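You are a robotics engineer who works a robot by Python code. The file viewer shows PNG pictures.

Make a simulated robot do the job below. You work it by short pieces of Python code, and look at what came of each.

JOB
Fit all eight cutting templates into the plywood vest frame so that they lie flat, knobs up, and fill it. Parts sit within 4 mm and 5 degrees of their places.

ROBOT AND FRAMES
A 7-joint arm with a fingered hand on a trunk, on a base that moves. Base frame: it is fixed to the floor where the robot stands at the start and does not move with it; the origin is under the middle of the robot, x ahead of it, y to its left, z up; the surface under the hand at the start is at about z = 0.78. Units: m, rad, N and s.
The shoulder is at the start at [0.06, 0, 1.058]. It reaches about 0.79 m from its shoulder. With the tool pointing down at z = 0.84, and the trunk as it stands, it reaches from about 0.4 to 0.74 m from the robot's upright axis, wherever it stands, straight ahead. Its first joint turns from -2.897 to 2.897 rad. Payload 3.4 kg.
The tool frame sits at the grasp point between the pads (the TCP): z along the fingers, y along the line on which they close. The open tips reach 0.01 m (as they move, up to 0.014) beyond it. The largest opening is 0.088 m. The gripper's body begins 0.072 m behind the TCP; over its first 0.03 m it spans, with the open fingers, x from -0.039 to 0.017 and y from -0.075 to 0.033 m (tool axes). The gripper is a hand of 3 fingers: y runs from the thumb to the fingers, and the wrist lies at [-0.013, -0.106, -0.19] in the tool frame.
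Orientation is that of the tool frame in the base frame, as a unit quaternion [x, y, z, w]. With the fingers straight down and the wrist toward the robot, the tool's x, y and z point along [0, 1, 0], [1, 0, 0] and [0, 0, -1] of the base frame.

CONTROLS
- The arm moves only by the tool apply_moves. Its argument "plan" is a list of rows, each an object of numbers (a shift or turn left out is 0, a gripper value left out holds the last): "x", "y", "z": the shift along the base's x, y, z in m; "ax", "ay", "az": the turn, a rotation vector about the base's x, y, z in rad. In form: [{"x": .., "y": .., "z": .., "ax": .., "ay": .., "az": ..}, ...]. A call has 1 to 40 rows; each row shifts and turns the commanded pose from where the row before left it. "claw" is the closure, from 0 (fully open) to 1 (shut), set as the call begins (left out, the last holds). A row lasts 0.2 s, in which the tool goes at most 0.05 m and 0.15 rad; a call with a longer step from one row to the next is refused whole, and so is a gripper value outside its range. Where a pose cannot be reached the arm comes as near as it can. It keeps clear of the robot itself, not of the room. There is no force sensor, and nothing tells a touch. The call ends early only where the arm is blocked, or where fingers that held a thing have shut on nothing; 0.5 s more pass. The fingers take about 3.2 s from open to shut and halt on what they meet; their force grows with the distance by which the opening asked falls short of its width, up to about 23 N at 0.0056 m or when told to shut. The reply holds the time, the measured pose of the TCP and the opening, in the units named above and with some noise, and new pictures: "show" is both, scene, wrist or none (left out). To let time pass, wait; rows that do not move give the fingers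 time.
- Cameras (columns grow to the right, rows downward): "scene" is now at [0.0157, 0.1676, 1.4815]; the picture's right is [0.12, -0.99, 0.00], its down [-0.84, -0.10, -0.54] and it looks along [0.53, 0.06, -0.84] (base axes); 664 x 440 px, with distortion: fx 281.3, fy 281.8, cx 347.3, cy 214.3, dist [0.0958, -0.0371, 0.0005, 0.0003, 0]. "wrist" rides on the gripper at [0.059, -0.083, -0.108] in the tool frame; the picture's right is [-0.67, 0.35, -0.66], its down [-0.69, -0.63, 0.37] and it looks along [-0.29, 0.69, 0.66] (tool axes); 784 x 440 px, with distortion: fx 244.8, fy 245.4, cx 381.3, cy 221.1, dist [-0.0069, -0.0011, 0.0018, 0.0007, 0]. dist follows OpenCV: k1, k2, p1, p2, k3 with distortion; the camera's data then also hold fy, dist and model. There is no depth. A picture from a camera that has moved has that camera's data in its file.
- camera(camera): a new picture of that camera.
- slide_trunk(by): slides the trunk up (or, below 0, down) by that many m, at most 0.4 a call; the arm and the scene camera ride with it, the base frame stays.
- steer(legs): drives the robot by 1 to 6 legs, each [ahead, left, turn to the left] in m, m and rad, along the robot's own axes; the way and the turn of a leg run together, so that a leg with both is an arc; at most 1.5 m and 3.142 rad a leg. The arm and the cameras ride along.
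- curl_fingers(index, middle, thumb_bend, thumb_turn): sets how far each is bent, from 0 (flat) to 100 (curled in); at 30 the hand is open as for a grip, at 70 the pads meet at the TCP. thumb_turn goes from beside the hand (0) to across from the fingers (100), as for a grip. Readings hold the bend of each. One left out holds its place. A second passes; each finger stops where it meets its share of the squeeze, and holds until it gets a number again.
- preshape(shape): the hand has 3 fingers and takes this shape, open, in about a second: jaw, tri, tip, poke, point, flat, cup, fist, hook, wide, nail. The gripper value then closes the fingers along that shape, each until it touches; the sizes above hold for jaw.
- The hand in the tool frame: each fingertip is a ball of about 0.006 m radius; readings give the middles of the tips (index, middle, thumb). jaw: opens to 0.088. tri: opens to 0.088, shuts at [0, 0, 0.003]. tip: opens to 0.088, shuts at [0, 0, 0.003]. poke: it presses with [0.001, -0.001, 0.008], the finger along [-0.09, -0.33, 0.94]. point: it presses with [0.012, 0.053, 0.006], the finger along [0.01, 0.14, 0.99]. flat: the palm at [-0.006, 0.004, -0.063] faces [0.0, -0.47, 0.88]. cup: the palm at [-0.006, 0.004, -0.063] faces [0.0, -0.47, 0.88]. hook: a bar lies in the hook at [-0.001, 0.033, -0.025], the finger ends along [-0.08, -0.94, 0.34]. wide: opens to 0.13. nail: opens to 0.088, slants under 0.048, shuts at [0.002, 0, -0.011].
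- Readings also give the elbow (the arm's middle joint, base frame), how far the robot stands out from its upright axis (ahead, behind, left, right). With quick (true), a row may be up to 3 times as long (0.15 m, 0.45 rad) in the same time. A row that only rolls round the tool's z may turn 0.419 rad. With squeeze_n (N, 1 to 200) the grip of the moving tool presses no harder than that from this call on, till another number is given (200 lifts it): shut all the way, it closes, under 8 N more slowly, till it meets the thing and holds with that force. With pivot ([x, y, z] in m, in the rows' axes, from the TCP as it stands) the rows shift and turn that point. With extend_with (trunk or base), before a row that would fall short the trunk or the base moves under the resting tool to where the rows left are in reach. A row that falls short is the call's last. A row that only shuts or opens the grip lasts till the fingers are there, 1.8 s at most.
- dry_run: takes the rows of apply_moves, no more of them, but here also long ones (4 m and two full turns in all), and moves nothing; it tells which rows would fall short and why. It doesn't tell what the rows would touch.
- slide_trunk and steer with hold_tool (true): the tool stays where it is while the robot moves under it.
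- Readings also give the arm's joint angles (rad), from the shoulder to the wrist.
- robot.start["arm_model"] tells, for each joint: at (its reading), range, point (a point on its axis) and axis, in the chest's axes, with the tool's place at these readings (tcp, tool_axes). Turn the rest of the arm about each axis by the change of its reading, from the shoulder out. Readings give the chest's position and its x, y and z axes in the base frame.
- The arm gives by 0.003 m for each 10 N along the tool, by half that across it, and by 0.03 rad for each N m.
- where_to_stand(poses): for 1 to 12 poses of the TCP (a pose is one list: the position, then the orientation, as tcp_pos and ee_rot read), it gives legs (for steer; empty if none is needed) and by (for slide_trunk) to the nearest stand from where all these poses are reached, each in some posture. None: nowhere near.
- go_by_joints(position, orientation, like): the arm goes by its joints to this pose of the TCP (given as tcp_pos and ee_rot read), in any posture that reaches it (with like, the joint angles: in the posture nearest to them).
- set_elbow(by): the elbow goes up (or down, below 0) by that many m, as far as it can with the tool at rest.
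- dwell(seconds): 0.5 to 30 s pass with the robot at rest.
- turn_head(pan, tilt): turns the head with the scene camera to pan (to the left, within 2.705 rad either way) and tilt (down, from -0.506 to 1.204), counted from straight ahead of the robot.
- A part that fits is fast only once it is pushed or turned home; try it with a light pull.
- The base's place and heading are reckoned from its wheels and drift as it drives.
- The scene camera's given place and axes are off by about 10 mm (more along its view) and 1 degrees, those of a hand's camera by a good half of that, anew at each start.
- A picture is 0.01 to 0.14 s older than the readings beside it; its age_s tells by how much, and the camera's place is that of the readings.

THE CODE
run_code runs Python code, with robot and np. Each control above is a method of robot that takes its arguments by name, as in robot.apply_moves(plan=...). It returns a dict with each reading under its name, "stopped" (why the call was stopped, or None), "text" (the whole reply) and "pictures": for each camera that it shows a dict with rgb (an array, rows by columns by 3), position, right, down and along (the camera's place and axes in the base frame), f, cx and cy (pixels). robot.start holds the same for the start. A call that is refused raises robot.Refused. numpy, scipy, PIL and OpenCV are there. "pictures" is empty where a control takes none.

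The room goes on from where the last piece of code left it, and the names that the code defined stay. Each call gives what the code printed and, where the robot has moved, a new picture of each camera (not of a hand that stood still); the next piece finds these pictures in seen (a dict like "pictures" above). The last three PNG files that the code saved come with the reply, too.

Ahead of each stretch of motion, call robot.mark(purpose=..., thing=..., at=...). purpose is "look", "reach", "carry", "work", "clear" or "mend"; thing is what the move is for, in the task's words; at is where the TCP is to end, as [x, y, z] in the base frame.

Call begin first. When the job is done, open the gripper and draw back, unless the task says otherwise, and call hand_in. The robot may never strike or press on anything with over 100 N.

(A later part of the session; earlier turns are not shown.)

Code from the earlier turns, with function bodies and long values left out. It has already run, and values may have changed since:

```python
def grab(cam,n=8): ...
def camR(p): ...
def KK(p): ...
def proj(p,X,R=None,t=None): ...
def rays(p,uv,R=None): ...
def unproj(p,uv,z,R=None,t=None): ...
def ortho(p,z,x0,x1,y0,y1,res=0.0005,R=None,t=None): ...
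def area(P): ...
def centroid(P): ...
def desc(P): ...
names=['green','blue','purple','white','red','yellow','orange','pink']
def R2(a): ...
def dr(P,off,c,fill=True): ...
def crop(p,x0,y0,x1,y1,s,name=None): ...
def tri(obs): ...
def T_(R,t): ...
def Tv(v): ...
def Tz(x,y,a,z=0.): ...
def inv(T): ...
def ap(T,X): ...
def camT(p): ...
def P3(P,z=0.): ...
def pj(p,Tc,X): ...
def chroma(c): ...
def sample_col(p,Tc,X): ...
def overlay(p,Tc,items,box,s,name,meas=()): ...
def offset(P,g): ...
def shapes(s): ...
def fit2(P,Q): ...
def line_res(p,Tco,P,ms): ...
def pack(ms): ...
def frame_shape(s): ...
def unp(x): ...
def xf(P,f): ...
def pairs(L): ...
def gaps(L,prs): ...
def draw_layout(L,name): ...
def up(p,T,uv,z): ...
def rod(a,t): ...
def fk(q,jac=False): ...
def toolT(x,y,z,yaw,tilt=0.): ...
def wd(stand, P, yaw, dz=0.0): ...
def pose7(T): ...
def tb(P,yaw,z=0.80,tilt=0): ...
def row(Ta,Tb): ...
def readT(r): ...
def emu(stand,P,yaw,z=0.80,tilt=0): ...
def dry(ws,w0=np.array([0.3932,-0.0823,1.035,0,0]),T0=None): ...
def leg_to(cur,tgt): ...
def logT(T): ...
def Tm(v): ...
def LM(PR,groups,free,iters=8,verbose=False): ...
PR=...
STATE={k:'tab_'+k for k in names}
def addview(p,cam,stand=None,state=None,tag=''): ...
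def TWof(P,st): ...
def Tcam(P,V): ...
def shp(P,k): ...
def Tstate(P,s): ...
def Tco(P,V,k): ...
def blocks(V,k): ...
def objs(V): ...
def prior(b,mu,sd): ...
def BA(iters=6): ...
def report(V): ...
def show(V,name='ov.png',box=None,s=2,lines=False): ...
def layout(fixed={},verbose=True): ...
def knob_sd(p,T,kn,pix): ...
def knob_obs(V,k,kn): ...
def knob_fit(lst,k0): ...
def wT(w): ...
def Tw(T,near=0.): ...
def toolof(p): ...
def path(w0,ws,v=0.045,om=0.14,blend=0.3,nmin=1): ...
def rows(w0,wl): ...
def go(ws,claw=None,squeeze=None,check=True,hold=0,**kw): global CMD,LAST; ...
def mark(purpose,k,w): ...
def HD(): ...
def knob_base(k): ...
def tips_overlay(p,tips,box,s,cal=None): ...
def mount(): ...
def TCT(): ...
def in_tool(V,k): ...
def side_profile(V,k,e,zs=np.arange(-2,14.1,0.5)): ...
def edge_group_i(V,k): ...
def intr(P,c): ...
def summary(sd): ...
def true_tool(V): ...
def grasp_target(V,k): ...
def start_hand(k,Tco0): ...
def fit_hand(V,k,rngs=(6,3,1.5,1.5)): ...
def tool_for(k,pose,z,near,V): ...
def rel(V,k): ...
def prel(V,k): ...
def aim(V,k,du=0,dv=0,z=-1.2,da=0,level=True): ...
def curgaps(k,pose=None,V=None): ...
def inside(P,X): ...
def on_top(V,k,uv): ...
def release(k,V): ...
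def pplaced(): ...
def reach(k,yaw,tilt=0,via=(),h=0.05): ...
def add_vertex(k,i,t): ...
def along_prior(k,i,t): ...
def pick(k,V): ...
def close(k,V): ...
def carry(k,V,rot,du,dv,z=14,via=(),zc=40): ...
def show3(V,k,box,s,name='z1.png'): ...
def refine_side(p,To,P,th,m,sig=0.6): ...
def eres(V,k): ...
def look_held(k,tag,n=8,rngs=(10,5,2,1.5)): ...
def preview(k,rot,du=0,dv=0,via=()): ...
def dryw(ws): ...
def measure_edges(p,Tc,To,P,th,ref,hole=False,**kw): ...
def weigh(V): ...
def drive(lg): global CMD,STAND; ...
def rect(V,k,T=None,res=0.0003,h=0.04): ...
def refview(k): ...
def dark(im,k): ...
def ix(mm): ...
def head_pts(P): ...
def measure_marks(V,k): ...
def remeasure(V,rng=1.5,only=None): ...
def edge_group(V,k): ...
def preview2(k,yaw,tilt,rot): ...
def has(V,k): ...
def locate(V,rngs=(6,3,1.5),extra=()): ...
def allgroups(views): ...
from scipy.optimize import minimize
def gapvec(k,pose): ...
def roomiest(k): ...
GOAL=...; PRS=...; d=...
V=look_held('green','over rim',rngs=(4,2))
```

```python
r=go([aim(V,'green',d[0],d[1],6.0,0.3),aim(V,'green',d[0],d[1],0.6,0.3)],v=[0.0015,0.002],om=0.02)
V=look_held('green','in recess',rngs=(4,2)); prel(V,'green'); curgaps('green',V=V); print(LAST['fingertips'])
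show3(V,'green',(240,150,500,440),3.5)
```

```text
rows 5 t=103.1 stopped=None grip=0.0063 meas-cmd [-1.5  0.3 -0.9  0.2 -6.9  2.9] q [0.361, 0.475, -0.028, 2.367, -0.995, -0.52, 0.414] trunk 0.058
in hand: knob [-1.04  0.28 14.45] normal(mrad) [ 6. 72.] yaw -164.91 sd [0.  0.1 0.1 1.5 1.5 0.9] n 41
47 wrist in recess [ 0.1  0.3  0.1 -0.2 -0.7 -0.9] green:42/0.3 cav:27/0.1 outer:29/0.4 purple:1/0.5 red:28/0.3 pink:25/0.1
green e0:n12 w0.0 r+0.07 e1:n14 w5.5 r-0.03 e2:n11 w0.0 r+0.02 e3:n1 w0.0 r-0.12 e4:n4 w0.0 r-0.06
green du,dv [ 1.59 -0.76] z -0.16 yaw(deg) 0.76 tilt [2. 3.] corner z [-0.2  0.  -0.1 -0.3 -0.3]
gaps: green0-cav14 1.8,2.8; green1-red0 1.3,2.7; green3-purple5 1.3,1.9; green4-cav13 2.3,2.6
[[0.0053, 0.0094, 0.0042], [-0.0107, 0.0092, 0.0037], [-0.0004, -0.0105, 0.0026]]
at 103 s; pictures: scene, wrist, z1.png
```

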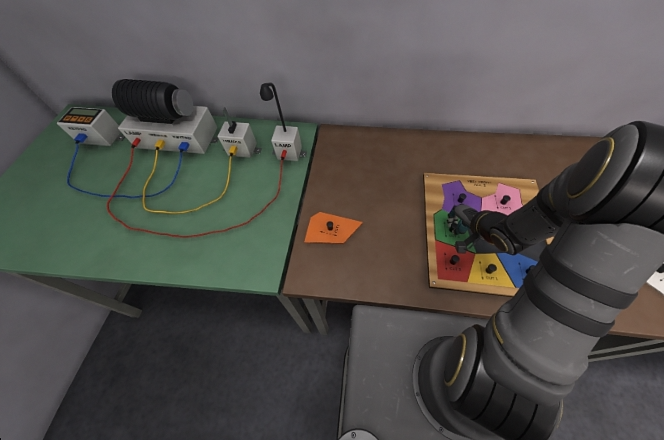

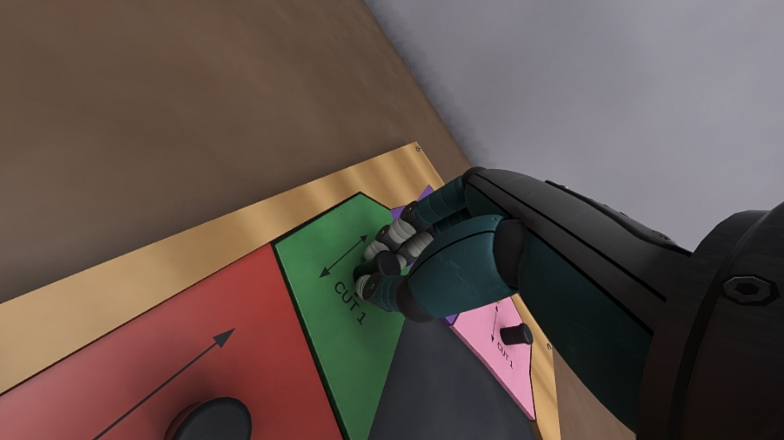

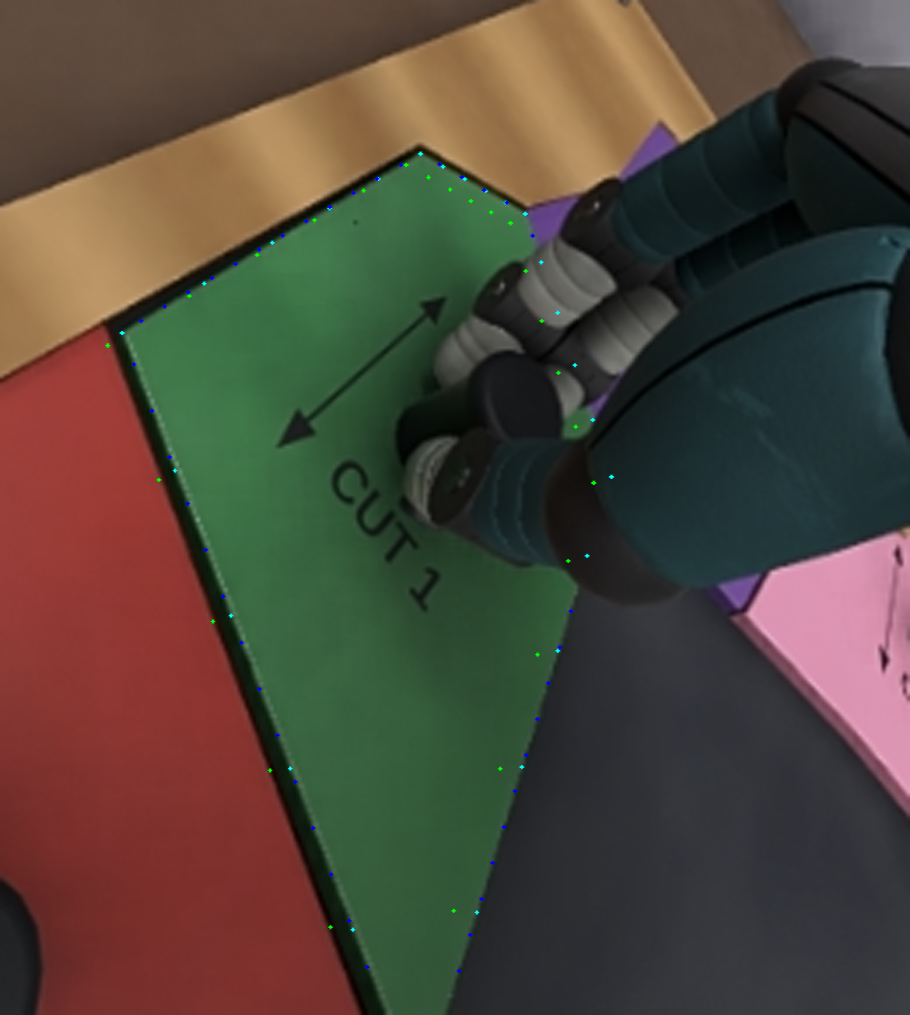

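```python
r=go([aim(V,'green',-1.2,-0.5,-0.2,-0.1),aim(V,'green',-1.2,-0.5,-1.3,-0.1)],v=[0.0015,0.0012],om=0.02)
V=look_held('green','seated',rngs=(4,2)); prel(V,'green'); curgaps('green',V=V); print(LAST['fingertips'])
```

```text
rows 5 t=104.6 stopped=None grip=0.0063 meas-cmd [-1.  -1.2  0.1 -1.7 -4.2  4.8] q [0.347, 0.471, -0.03, 2.375, -0.949, -0.517, 0.394] trunk 0.058
in hand: knob [-1.24  0.26 14.4 ] normal(mrad) [ 9. 70.] yaw -165.17 sd [0.  0.1 0.1 1.9 1.7 1.1] n 39
48 wrist seated [-0.9 -0.2 -0.2  0.9 -0.4 -1. ] green:39/0.4 cav:25/0.1 outer:29/0.2 purple:1/0.5 red:28/0.2 pink:25/0.2
green e0:n12 w0.0 r+0.54 e1:n14 w5.4 r-0.05 e2:n11 w0.0 r+0.03 e4:n2 w0.0 r+1.41
green du,dv [-0.6 -0.9] z -0.41 yaw(deg) 0.09 tilt [ 0. -1.] corner z [-0.3 -0.4 -0.5 -0.4 -0.3]
gaps: green0-cav14 0.2,0.3; green1-red0 0.9,1.1; green3-purple5 2.6,2.5; green4-cav13 1.3,1.3
[[0.0053, 0.0094, 0.0042], [-0.0107, 0.0092, 0.0037], [-0.0004, -0.0105, 0.0026]]
at 105 s; pictures: scene, wrist
```

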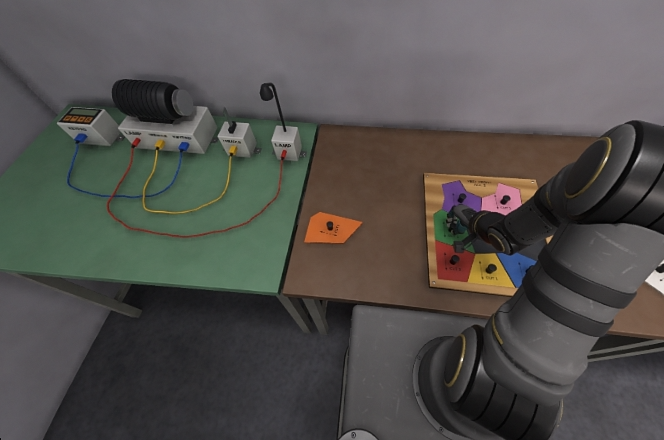

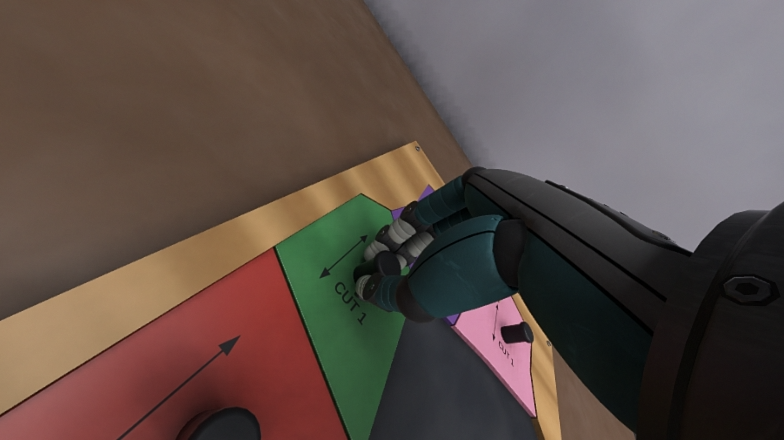

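```python
V=release('green',V)
if preview2('orange',20,0,-80):
    V=reach('orange',20,0); print(in_tool(V,'orange')[0]*1000); show(V)
```

```text
rows 1 t=106.2 stopped=None grip=0.0338 meas-cmd [-1.7 -0.3 -0.6 -0.2 -4.2  7.8] q [0.346, 0.473, -0.03, 2.375, -0.946, -0.517, 0.393] trunk 0.058
49 wrist released green [-0.5 -0.3  0.2  1.9  2.1  0.3] cav:18/0.1 outer:29/0.2 green:35/0.2 purple:1/0.0 red:28/0.3 pink:24/0.1
green [-0.49 -0.28] 0.03deg | blue [-0.27 -0.26] 0.05deg | purple [0.06 0.19] 0.21deg | red [-0.67 -0.49] -0.07deg | yellow [-1.46 -0.63] 0.02deg | pink [0.14 0.62] 0.20deg
gaps: green0-cav14 0.3,0.3; green1-red0 1.6,1.7; green3-purple5 2.0,1.9; green4-cav13 0.9,0.9
knob in tool [-2.1  0.2 14.8]
orange 20 0 place yaw -60.1 every row is in reach
rows 13 t=109.9 stopped=None grip=0.0338 meas-cmd [-2.  -0.1 -0.6 -6.4 -4.9 -0.1] q [-1.213, 0.531, -0.499, 2.143, 0.775, -0.077, -0.284] trunk 0.058
50 wrist hover orange [-0.9 -0.2 -0.5  0.3 -0.7 -0. ] cav:5/0.1 outer:17/0.1 purple:4/0.2 orange:53/0.5
[-2.49168495  1.23586095 49.13553246]
at 110 s; pictures: scene, wrist, ov.png
```

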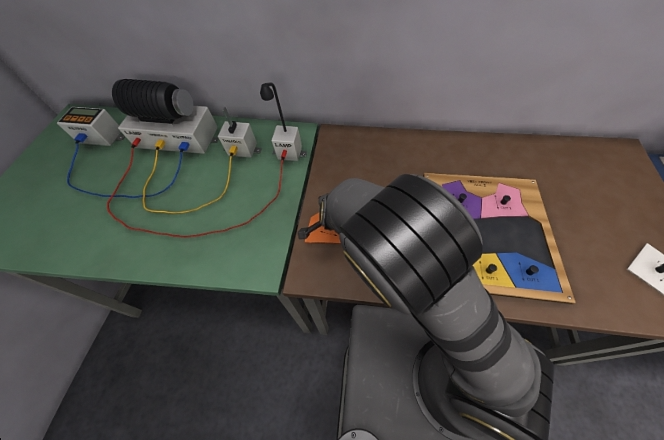

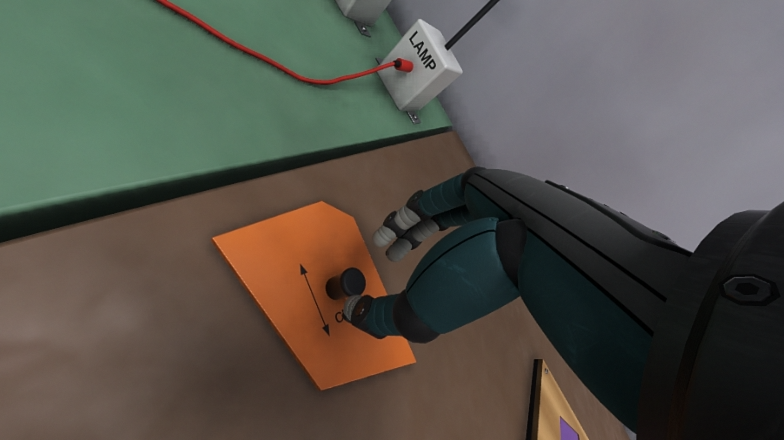

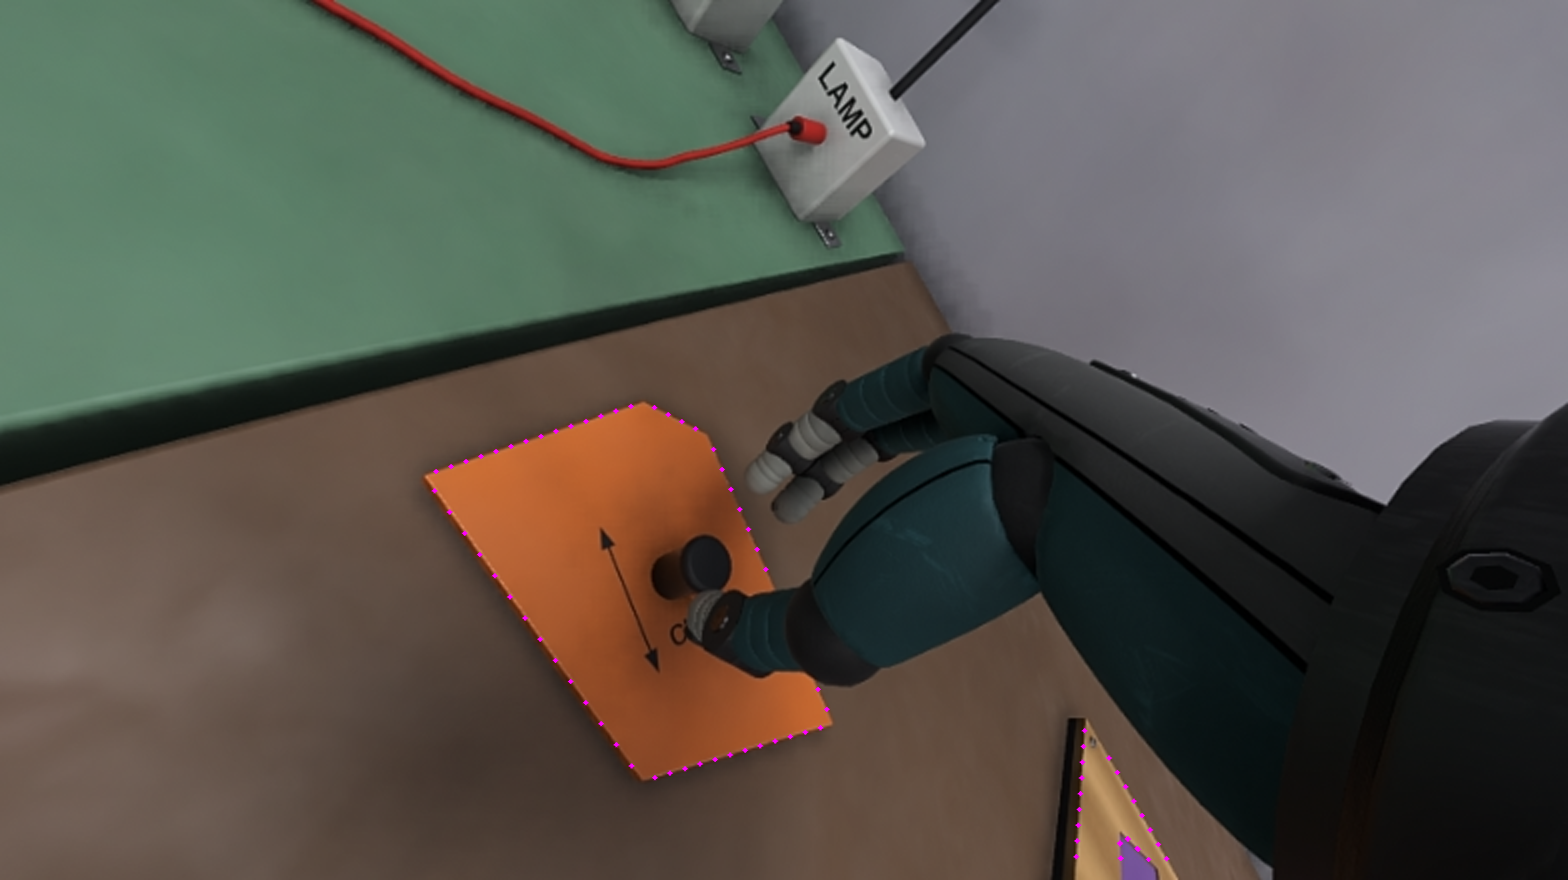

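```python
GP=np.array([-0.0006,-0.0005,0.015])
V=pick('orange',V)
if STATE['orange'].startswith('hand'):
    cost,sd=BA(3); GOAL,L,PRS=layout(verbose=False); pplaced(); d=roomiest('orange')
    V=carry('orange',V,-80,d[0],d[1]+1.5,z=17,zc=45); print(LAST['fingertips']); show(V)
```

```text
knob in tool [-2.5  1.2 49.1]
rows 4 t=111.2 stopped=None grip=0.0338 meas-cmd [-1.   1.  -0.4 -4.1 -5.   0. ] q [-1.014, 0.611, -0.293, 2.117, 0.677, -0.188, -0.225] trunk 0.058
at [ 0.5 -1.3 15.1]
rows 1 t=113.1 stopped=None grip=0.0073 meas-cmd [-1.2  0.8 -0.3 -4.3 -4.8  0. ] q [-1.014, 0.609, -0.293, 2.117, 0.675, -0.19, -0.225] trunk 0.058
[[0.0061, 0.0085, 0.0045], [-0.0089, 0.0068, 0.0032], [-0.0002, -0.0135, 0.0036]]
in hand: knob [ 0.6  -1.36 15.13] normal(mrad) [-3. -0.] yaw 119.38 sd [0.  0.  0.  0.8 0.9 0.5] n 50
52 wrist closed orange [-0.8  1.6  0.2 -1.8  1.9  0.9] orange:50/0.5 cav:1/0.2 outer:15/0.3 purple:1/0.2
green [-0.51 -0.26] 0.05deg | blue [-0.27 -0.29] 0.02deg | purple [0.06 0.18] 0.22deg | red [-0.69 -0.45] 0.00deg | yellow [-1.45 -0.65] 0.02deg | pink [0.15 0.62] 0.23deg
roomiest [-1.29  0.26  0.28]
gaps: blue0-orange2 1.7,1.3; orange0-pink1 1.5,1.6; orange3-cav1 1.8,2.4; orange4-cav2 1.5,1.6
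place yaw -60.9
rows 18 t=117.5 stopped=None grip=0.0058 meas-cmd [-1.8  0.8  1.4 -2.5 -4.   4.8] q [-0.202, 0.688, -0.749, 2.091, 0.794, 0.026, -0.031] trunk 0.058
in hand: knob [-0.04 -1.75 15.35] normal(mrad) [ 1. 26.] yaw 112.67 sd [0.  0.  0.  0.9 1.1 0.6] n 44
53 wrist over place orange [-1.5  0.9  0.5 -1.  -0.6  1.1] orange:44/0.5 cav:19/0.2 outer:23/0.2 blue:14/0.3 purple:29/0.4 pink:73/0.3
orange e0:n12 w0.0 r+0.04 e1:n14 w4.2 r+0.01 e2:n10 w0.0 r-0.02 e3:n4 w0.0 r+0.02 e4:n4 w0.0 r+0.02
orange du,dv [-3.51 -0.57] z 16.41 yaw(deg) 6.5 tilt [25. 23.] corner z [14.6 16.9 18.3 16.9 14.3]
gaps: blue0-orange2 7.9,-1.8; orange0-pink1 -0.3,8.3; orange3-cav1 -4.7,9.9; orange4-cav2 3.4,6.9
[[0.0059, 0.0071, 0.0026], [-0.0089, 0.0068, 0.0032], [-0.001, -0.0142, 0.0024]]
at 118 s; pictures: scene, wrist, ov.png
```

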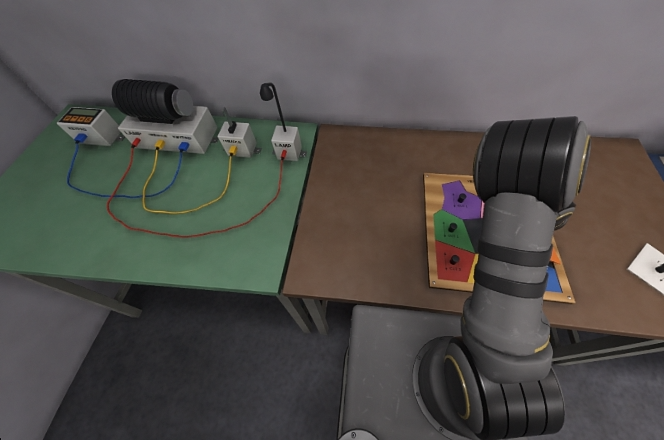

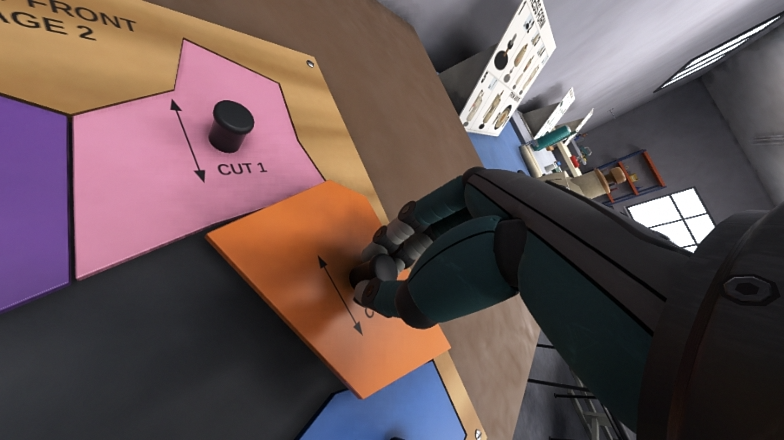

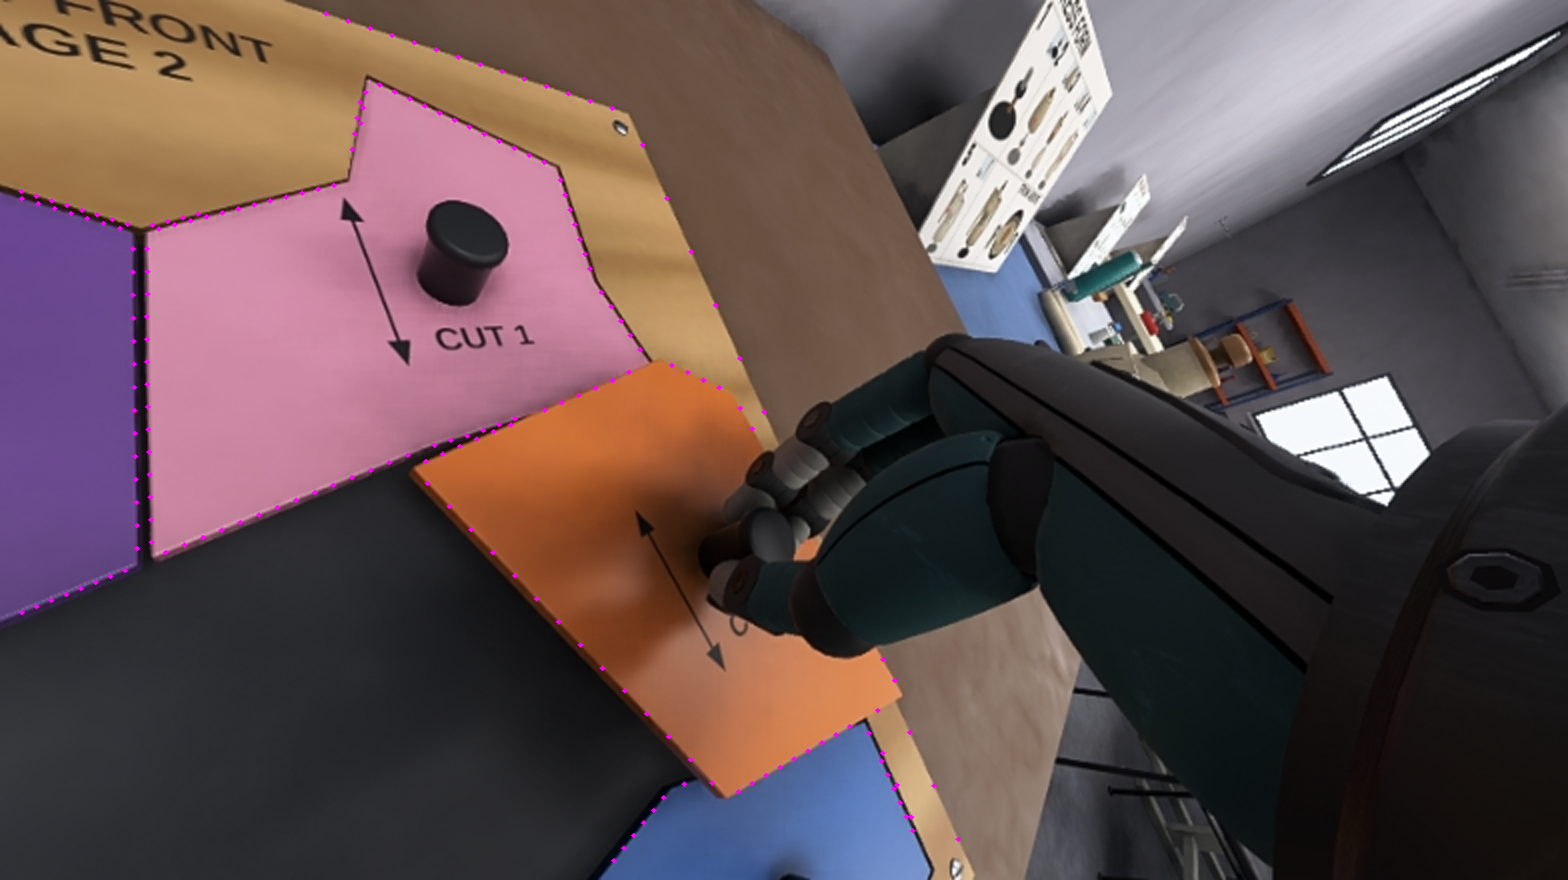

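```python
cost,sd=BA(2); GOAL,L,PRS=layout(verbose=False); pplaced(); d=roomiest('orange')
r=go([aim(V,'orange',d[0],d[1],11,d[2]),aim(V,'orange',d[0],d[1],7,d[2])],v=[0.003,0.003],om=0.04)
V=look_held('orange','over rim',rngs=(4,2)); prel(V,'orange'); curgaps('orange',V=V); print(LAST['fingertips'])
show3(V,'orange',(180,140,500,440),3.5)
```

```text
green [-0.52 -0.25] 0.05deg | blue [-0.26 -0.44] 0.00deg | purple [0.05 0.18] 0.24deg | red [-0.7  -0.45] 0.00deg | yellow [-1.44 -0.67] 0.02deg | pink [0.17 0.65] 0.20deg
roomiest [-1.33  0.21  0.28]
gaps: blue0-orange2 1.8,1.4; orange0-pink1 1.6,1.7; orange3-cav1 1.8,2.4; orange4-cav2 1.6,1.6
rows 6 t=119.1 stopped=None grip=0.0059 meas-cmd [-2.4  2.4 -2.4 -5.2 -4.1  1.5] q [-0.325, 0.81, -0.846, 2.079, 0.888, 0.038, 0.087] trunk 0.058
in hand: knob [ 0.59 -1.72 15.61] normal(mrad) [-5. 14.] yaw 117.3 sd [0.  0.  0.  1.1 1.2 0.6] n 46
54 wrist over rim [ 1.2 -0.8 -0.4  0.9  0.5 -0.1] orange:46/0.4 cav:22/0.7 outer:25/0.2 blue:7/0.0 purple:18/0.6 pink:77/0.2
orange e0:n13 w0.0 r-0.02 e1:n14 w4.3 r-0.01 e2:n12 w0.0 r+0.01 e3:n3 w0.0 r-0.10 e4:n4 w0.0 r+0.01
orange du,dv [-1.59  1.02] z 5.93 yaw(deg) -4.43 tilt [-15. -12.] corner z [7.  5.8 4.8 5.5 7.1]
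gaps: blue0-orange2 -3.9,2.8; orange0-pink1 3.1,-3.3; orange3-cav1 9.0,-0.9; orange4-cav2 1.7,-0.8
[[0.0059, 0.0071, 0.0026], [-0.0089, 0.0068, 0.0032], [0.0, -0.0139, 0.0025]]
at 119 s; pictures: scene, wrist, z1.png
```

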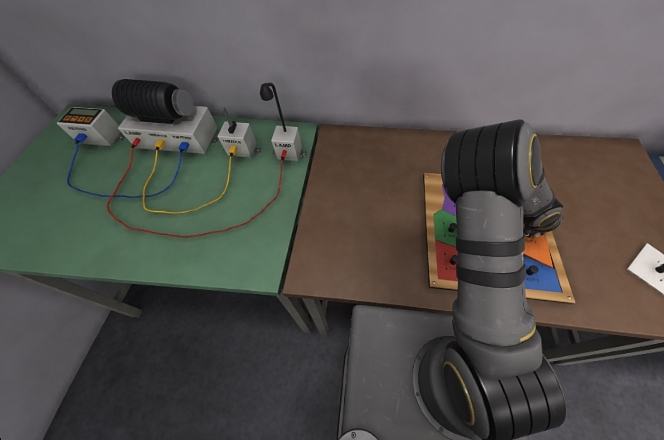

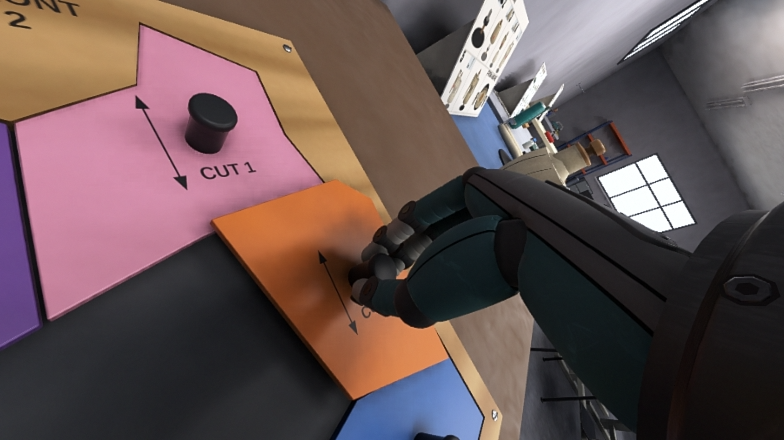

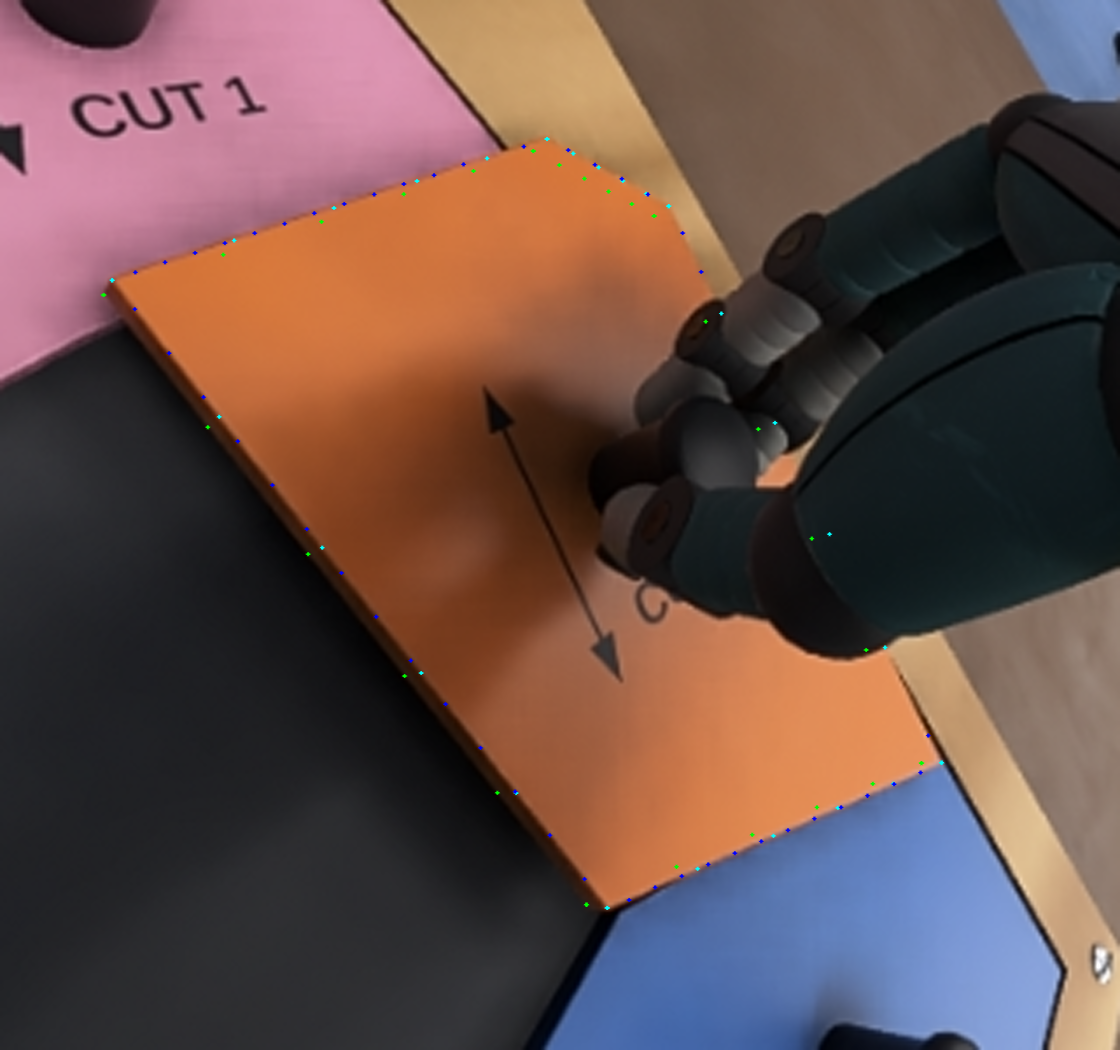

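```python
r=go([aim(V,'orange',d[0],d[1],6.2,d[2])],v=0.003,om=0.03)
V=look_held('orange','over rim',rngs=(4,2)); prel(V,'orange'); curgaps('orange',V=V); print(LAST['fingertips'],LAST['bend'])
```

```text
rows 5 t=120.5 stopped=None grip=0.0059 meas-cmd [-1.7  0.8 -0.5 -3.9 -2.1  6.5] q [-0.185, 0.719, -0.723, 2.086, 0.81, -0.012, 0.0] trunk 0.058
in hand: knob [ 0.77 -1.78 15.6 ] normal(mrad) [-5. 10.] yaw 118.6 sd [0.  0.  0.  1.  1.1 0.6] n 46
55 wrist over rim [-0.7  0.2 -0.5 -1.1  1.5  1.9] orange:46/0.4 cav:35/0.3 outer:24/0.2 blue:9/0.1 purple:23/0.7 pink:76/0.2
orange e0:n13 w0.0 r+0.01 e1:n14 w4.3 r-0.02 e2:n12 w0.0 r+0.03 e3:n3 w0.0 r-0.05 e4:n4 w0.0 r+0.02
orange du,dv [-1.37  0.18] z 6.43 yaw(deg) -1.12 tilt [ 3. -1.] corner z [6.5 6.7 6.5 6.2 6.4]
gaps: blue0-orange2 -0.1,1.6; orange0-pink1 2.3,0.4; orange3-cav1 3.9,1.4; orange4-cav2 1.8,1.1
[[0.0066, 0.0076, 0.0032], [-0.0089, 0.0068, 0.0032], [0.0013, -0.0137, 0.0032]] [69.0, 70.0, 64.0, 100.0]
at 120 s; pictures: scene, wrist
```

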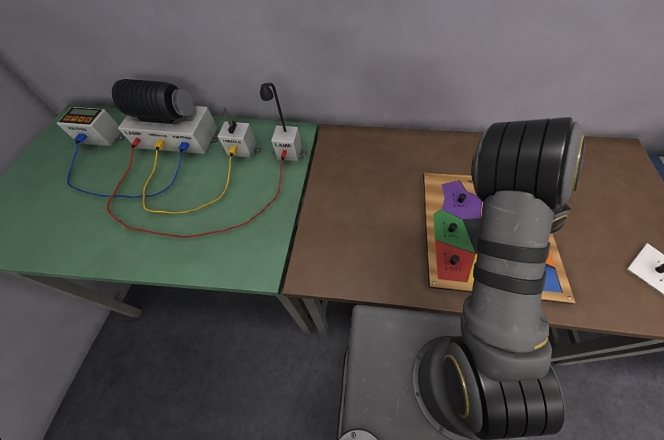

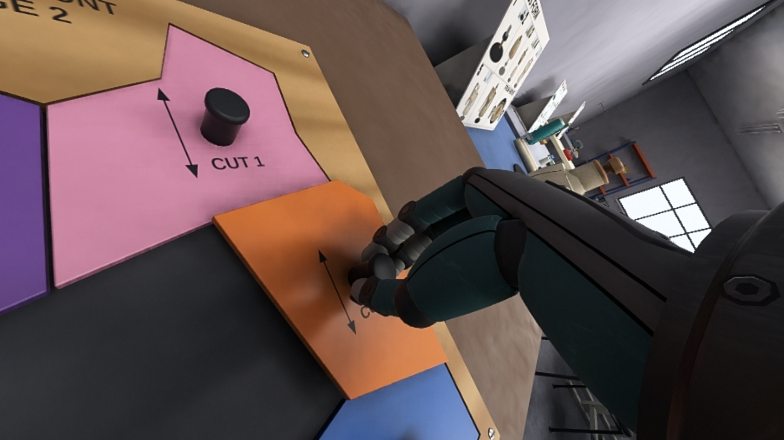

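```python
def gorows(wl,**kw):
    global path
    _p=path; path=lambda w0,ws,**k:[np.array(w) for w in ws]
    try: return go(wl,**kw)
    finally: path=_p
r=gorows([aim(V,'orange',d[0],d[1],z,d[2]) for z in (5.8,3.6,1.0)])
V=look_held('orange','in recess',rngs=(4,2)); fit_hand(V,'orange',(6,3,2)); prel(V,'orange'); curgaps('orange',V=V); print(LAST['fingertips'],LAST['bend'])
show3(V,'orange',(180,140,500,440),3.5)
```

```text
rows 3 t=121.4 stopped=None grip=0.0057 meas-cmd [-2.  -0.1 -0.6 -3.9 -2.6 -1.6] q [-0.122, 0.703, -0.653, 2.091, 0.778, -0.063, -0.019] trunk 0.058
in hand: knob [ 0.85 -1.87 15.51] normal(mrad) [-9. 15.] yaw 118.49 sd [0.  0.  0.1 1.6 1.8 0.8] n 39
56 wrist in recess [-0.5 -0.3 -0.9 -1.2  0.3  0.7] orange:38/0.3 cav:41/0.6 outer:23/0.2 blue:22/0.1 purple:22/0.8 pink:86/0.2
orange e0:n5 w0.0 r-0.03 e1:n14 w4.4 r-0.01 e2:n12 w0.0 r+0.03 e3:n3 w0.0 r+0.05 e4:n4 w0.0 r+0.06
in hand: knob [ 0.87 -1.87 15.48] normal(mrad) [-8. 14.] yaw 118.49 sd [0.1 0.  0.1 1.9 2.8 1. ] n 39
orange du,dv [-0.74  0.12] z 1.59 yaw(deg) 0.46 tilt [-1. -4.] corner z [1.9 1.7 1.4 1.4 1.8]
gaps: blue0-orange2 2.1,1.5; orange0-pink1 1.7,2.0; orange3-cav1 1.0,2.0; orange4-cav2 1.3,1.4
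[[0.006, 0.0074, 0.0028], [-0.0089, 0.0068, 0.0032], [0.0013, -0.0137, 0.0032]] [69.0, 70.0, 64.0, 100.0]
at 121 s; pictures: scene, wrist, z1.png
```

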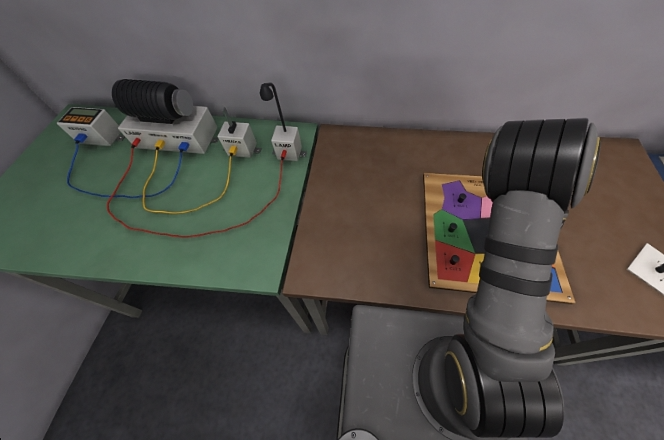

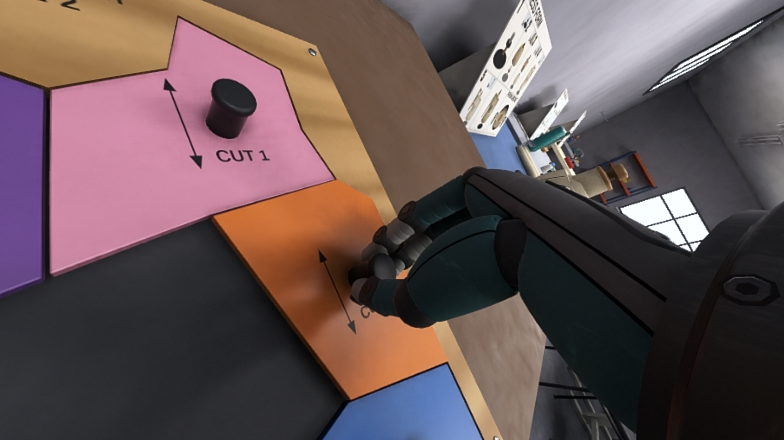

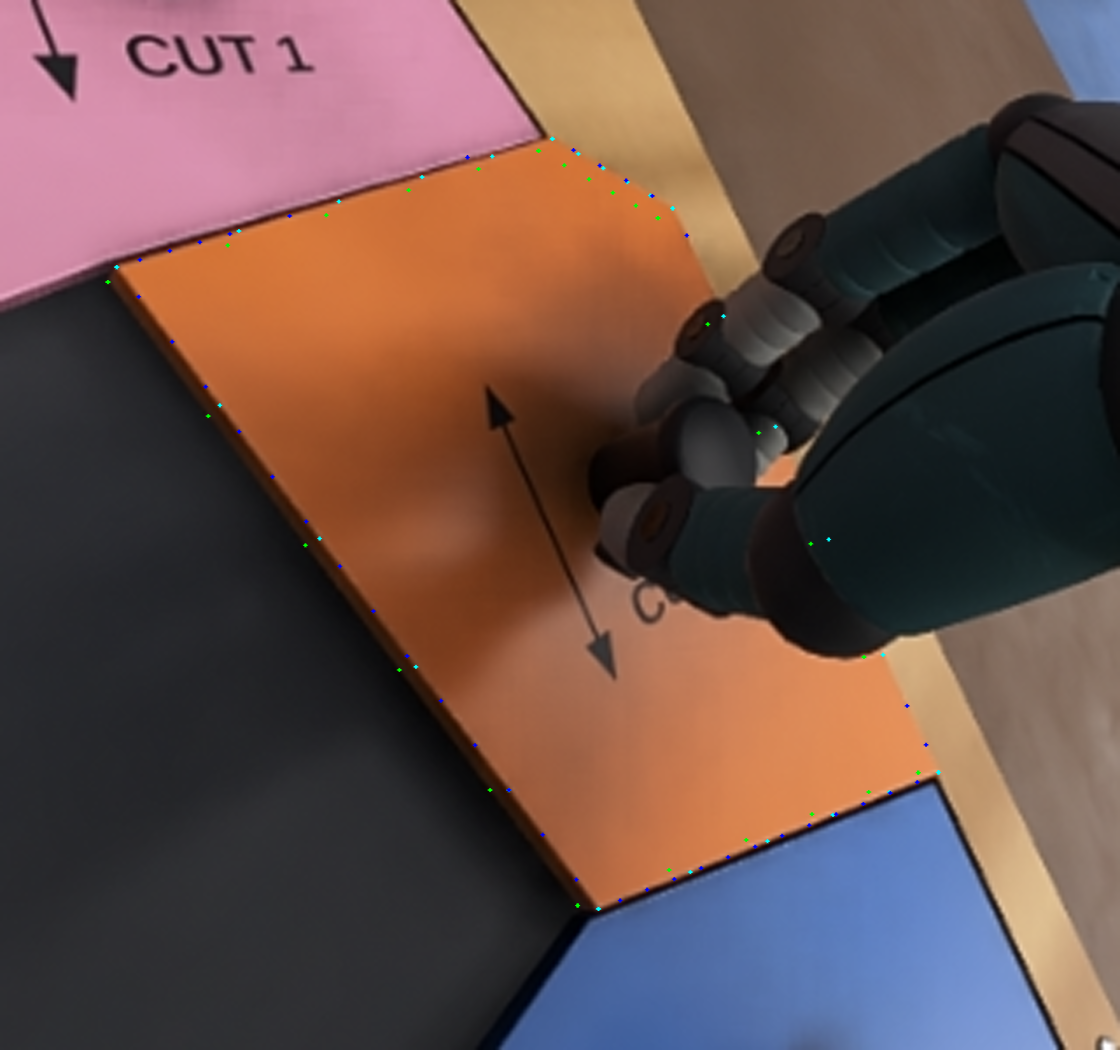

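```python
r=gorows([aim(V,'orange',0,0,0.5,0.2),aim(V,'orange',1.1,0,0,0),aim(V,'orange',1.1,0,-1.5,0)])
V=look_held('orange','seated',rngs=(4,2)); prel(V,'orange'); curgaps('orange',V=V); print(LAST['fingertips'],LAST['bend'])
show3(V,'orange',(180,140,500,440),3.5)
```

```text
rows 3 t=122.3 stopped=None grip=0.0047 meas-cmd [-3.   3.6  0.2 -4.7 -4.7  7.4] q [-0.131, 0.724, -0.667, 2.077, 0.789, -0.042, -0.014] trunk 0.058
in hand: knob [ 0.62 -1.48 15.63] normal(mrad) [-13.  11.] yaw 118.37 sd [0.  0.  0.1 1.2 1.5 0.7] n 44
57 wrist seated [ 0.8 -0.4  1.6  1.3  0.9 -0.1] orange:43/0.5 cav:37/0.3 outer:21/0.1 blue:21/0.5 purple:20/0.9 pink:88/0.3
orange e0:n14 w0.0 r+0.03 e1:n14 w4.4 r-0.01 e2:n12 w0.0 r+0.10 e4:n3 w0.0 r-0.00
orange du,dv [0.58 0.05] z -1.44 yaw(deg) 0.18 tilt [ 4. -0.] corner z [-1.5 -1.2 -1.3 -1.7 -1.6]
gaps: blue0-orange2 2.3,2.0; orange0-pink1 2.0,2.0; orange3-cav1 0.0,0.5; orange4-cav2 0.5,0.5
[[0.0056, 0.0079, 0.0027], [-0.0094, 0.0067, 0.0039], [-0.0002, -0.0146, 0.0037]] [68.0, 69.0, 65.0, 100.0]
at 122 s; pictures: scene, wrist, z1.png
```

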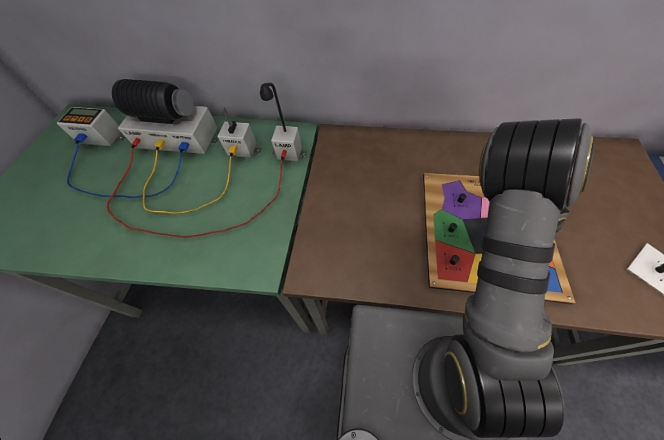

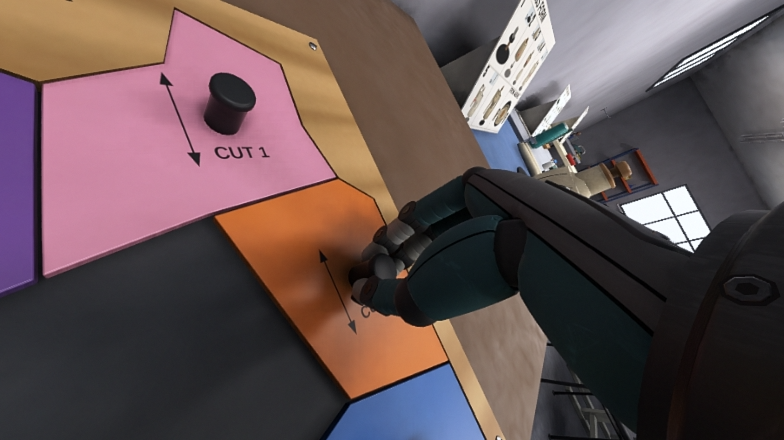

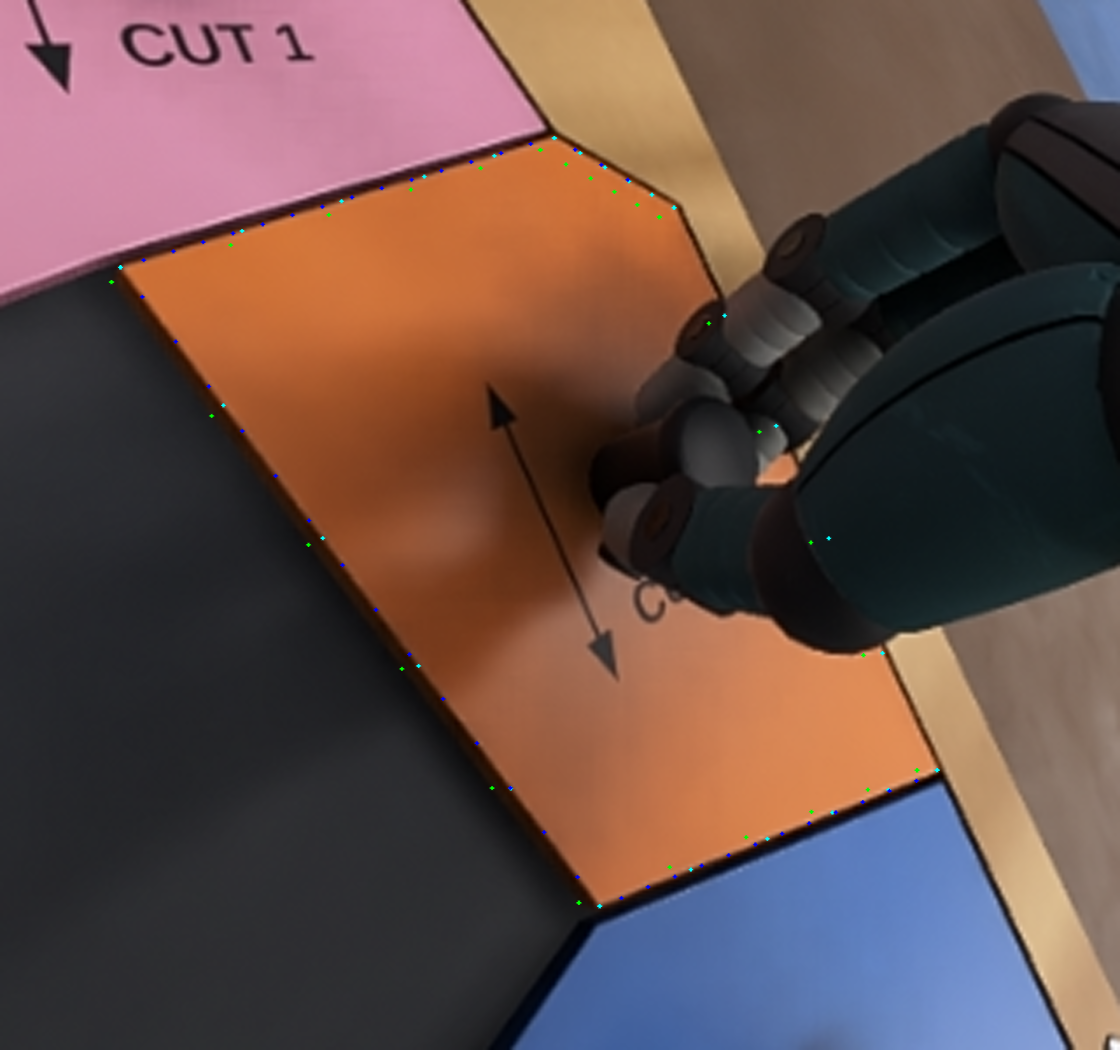

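```python
V=release('orange',V)
if preview2('white',-40,0,-123):
    V=reach('white',-40,0); print(in_tool(V,'white')[0]*1000); eres(V,'white'); show(V)
```

```text
rows 1 t=123.7 stopped=None grip=0.0336 meas-cmd [-2.8  2.2 -0.9 -4.9 -2.6  4.9] q [-0.124, 0.726, -0.66, 2.075, 0.787, -0.045, -0.012] trunk 0.058
58 wrist released orange [ 0.2 -0.8  0.9 -1.6  0.4 -1.1] cav:26/0.4 outer:19/0.2 blue:21/0.5 purple:20/1.0 orange:42/0.4 pink:90/0.3
green [-0.52 -0.25] 0.05deg | blue [-0.26 -0.44] 0.00deg | purple [0.05 0.18] 0.24deg | red [-0.7  -0.45] 0.00deg | yellow [-1.44 -0.67] 0.02deg | orange [0.7  0.03] 0.07deg | pink [0.17 0.65] 0.20deg
gaps: blue0-orange2 2.1,2.1; orange0-pink1 2.1,1.9; orange3-cav1 0.1,0.2; orange4-cav2 0.5,0.4
knob in tool [ 0.8 -1.7 14.4]
white -40 0 place yaw -162.8 every row is in reach
rows 12 t=127.0 stopped=None grip=0.0338 meas-cmd [-0.5  2.4  0.1 -2.9 -7.3  1.1] q [1.201, 1.025, 0.117, 1.122, 0.405, 0.44, -0.789] trunk 0.058
59 wrist hover white [-0.2  0.6 -0.2  1.5  2.2  1.2] white:54/0.4
[-2.05108149  1.00874401 50.0836219 ]
white e0:n10 w2.4 r-0.09 e1:n9 w2.1 r+0.01 e2:n8 w0.0 r+0.05 e3:n6 w0.0 r-0.01 e4:n7 w0.0 r+0.02 e5:n14 w0.4 r+0.06
at 127 s; pictures: scene, wrist, ov.png
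```

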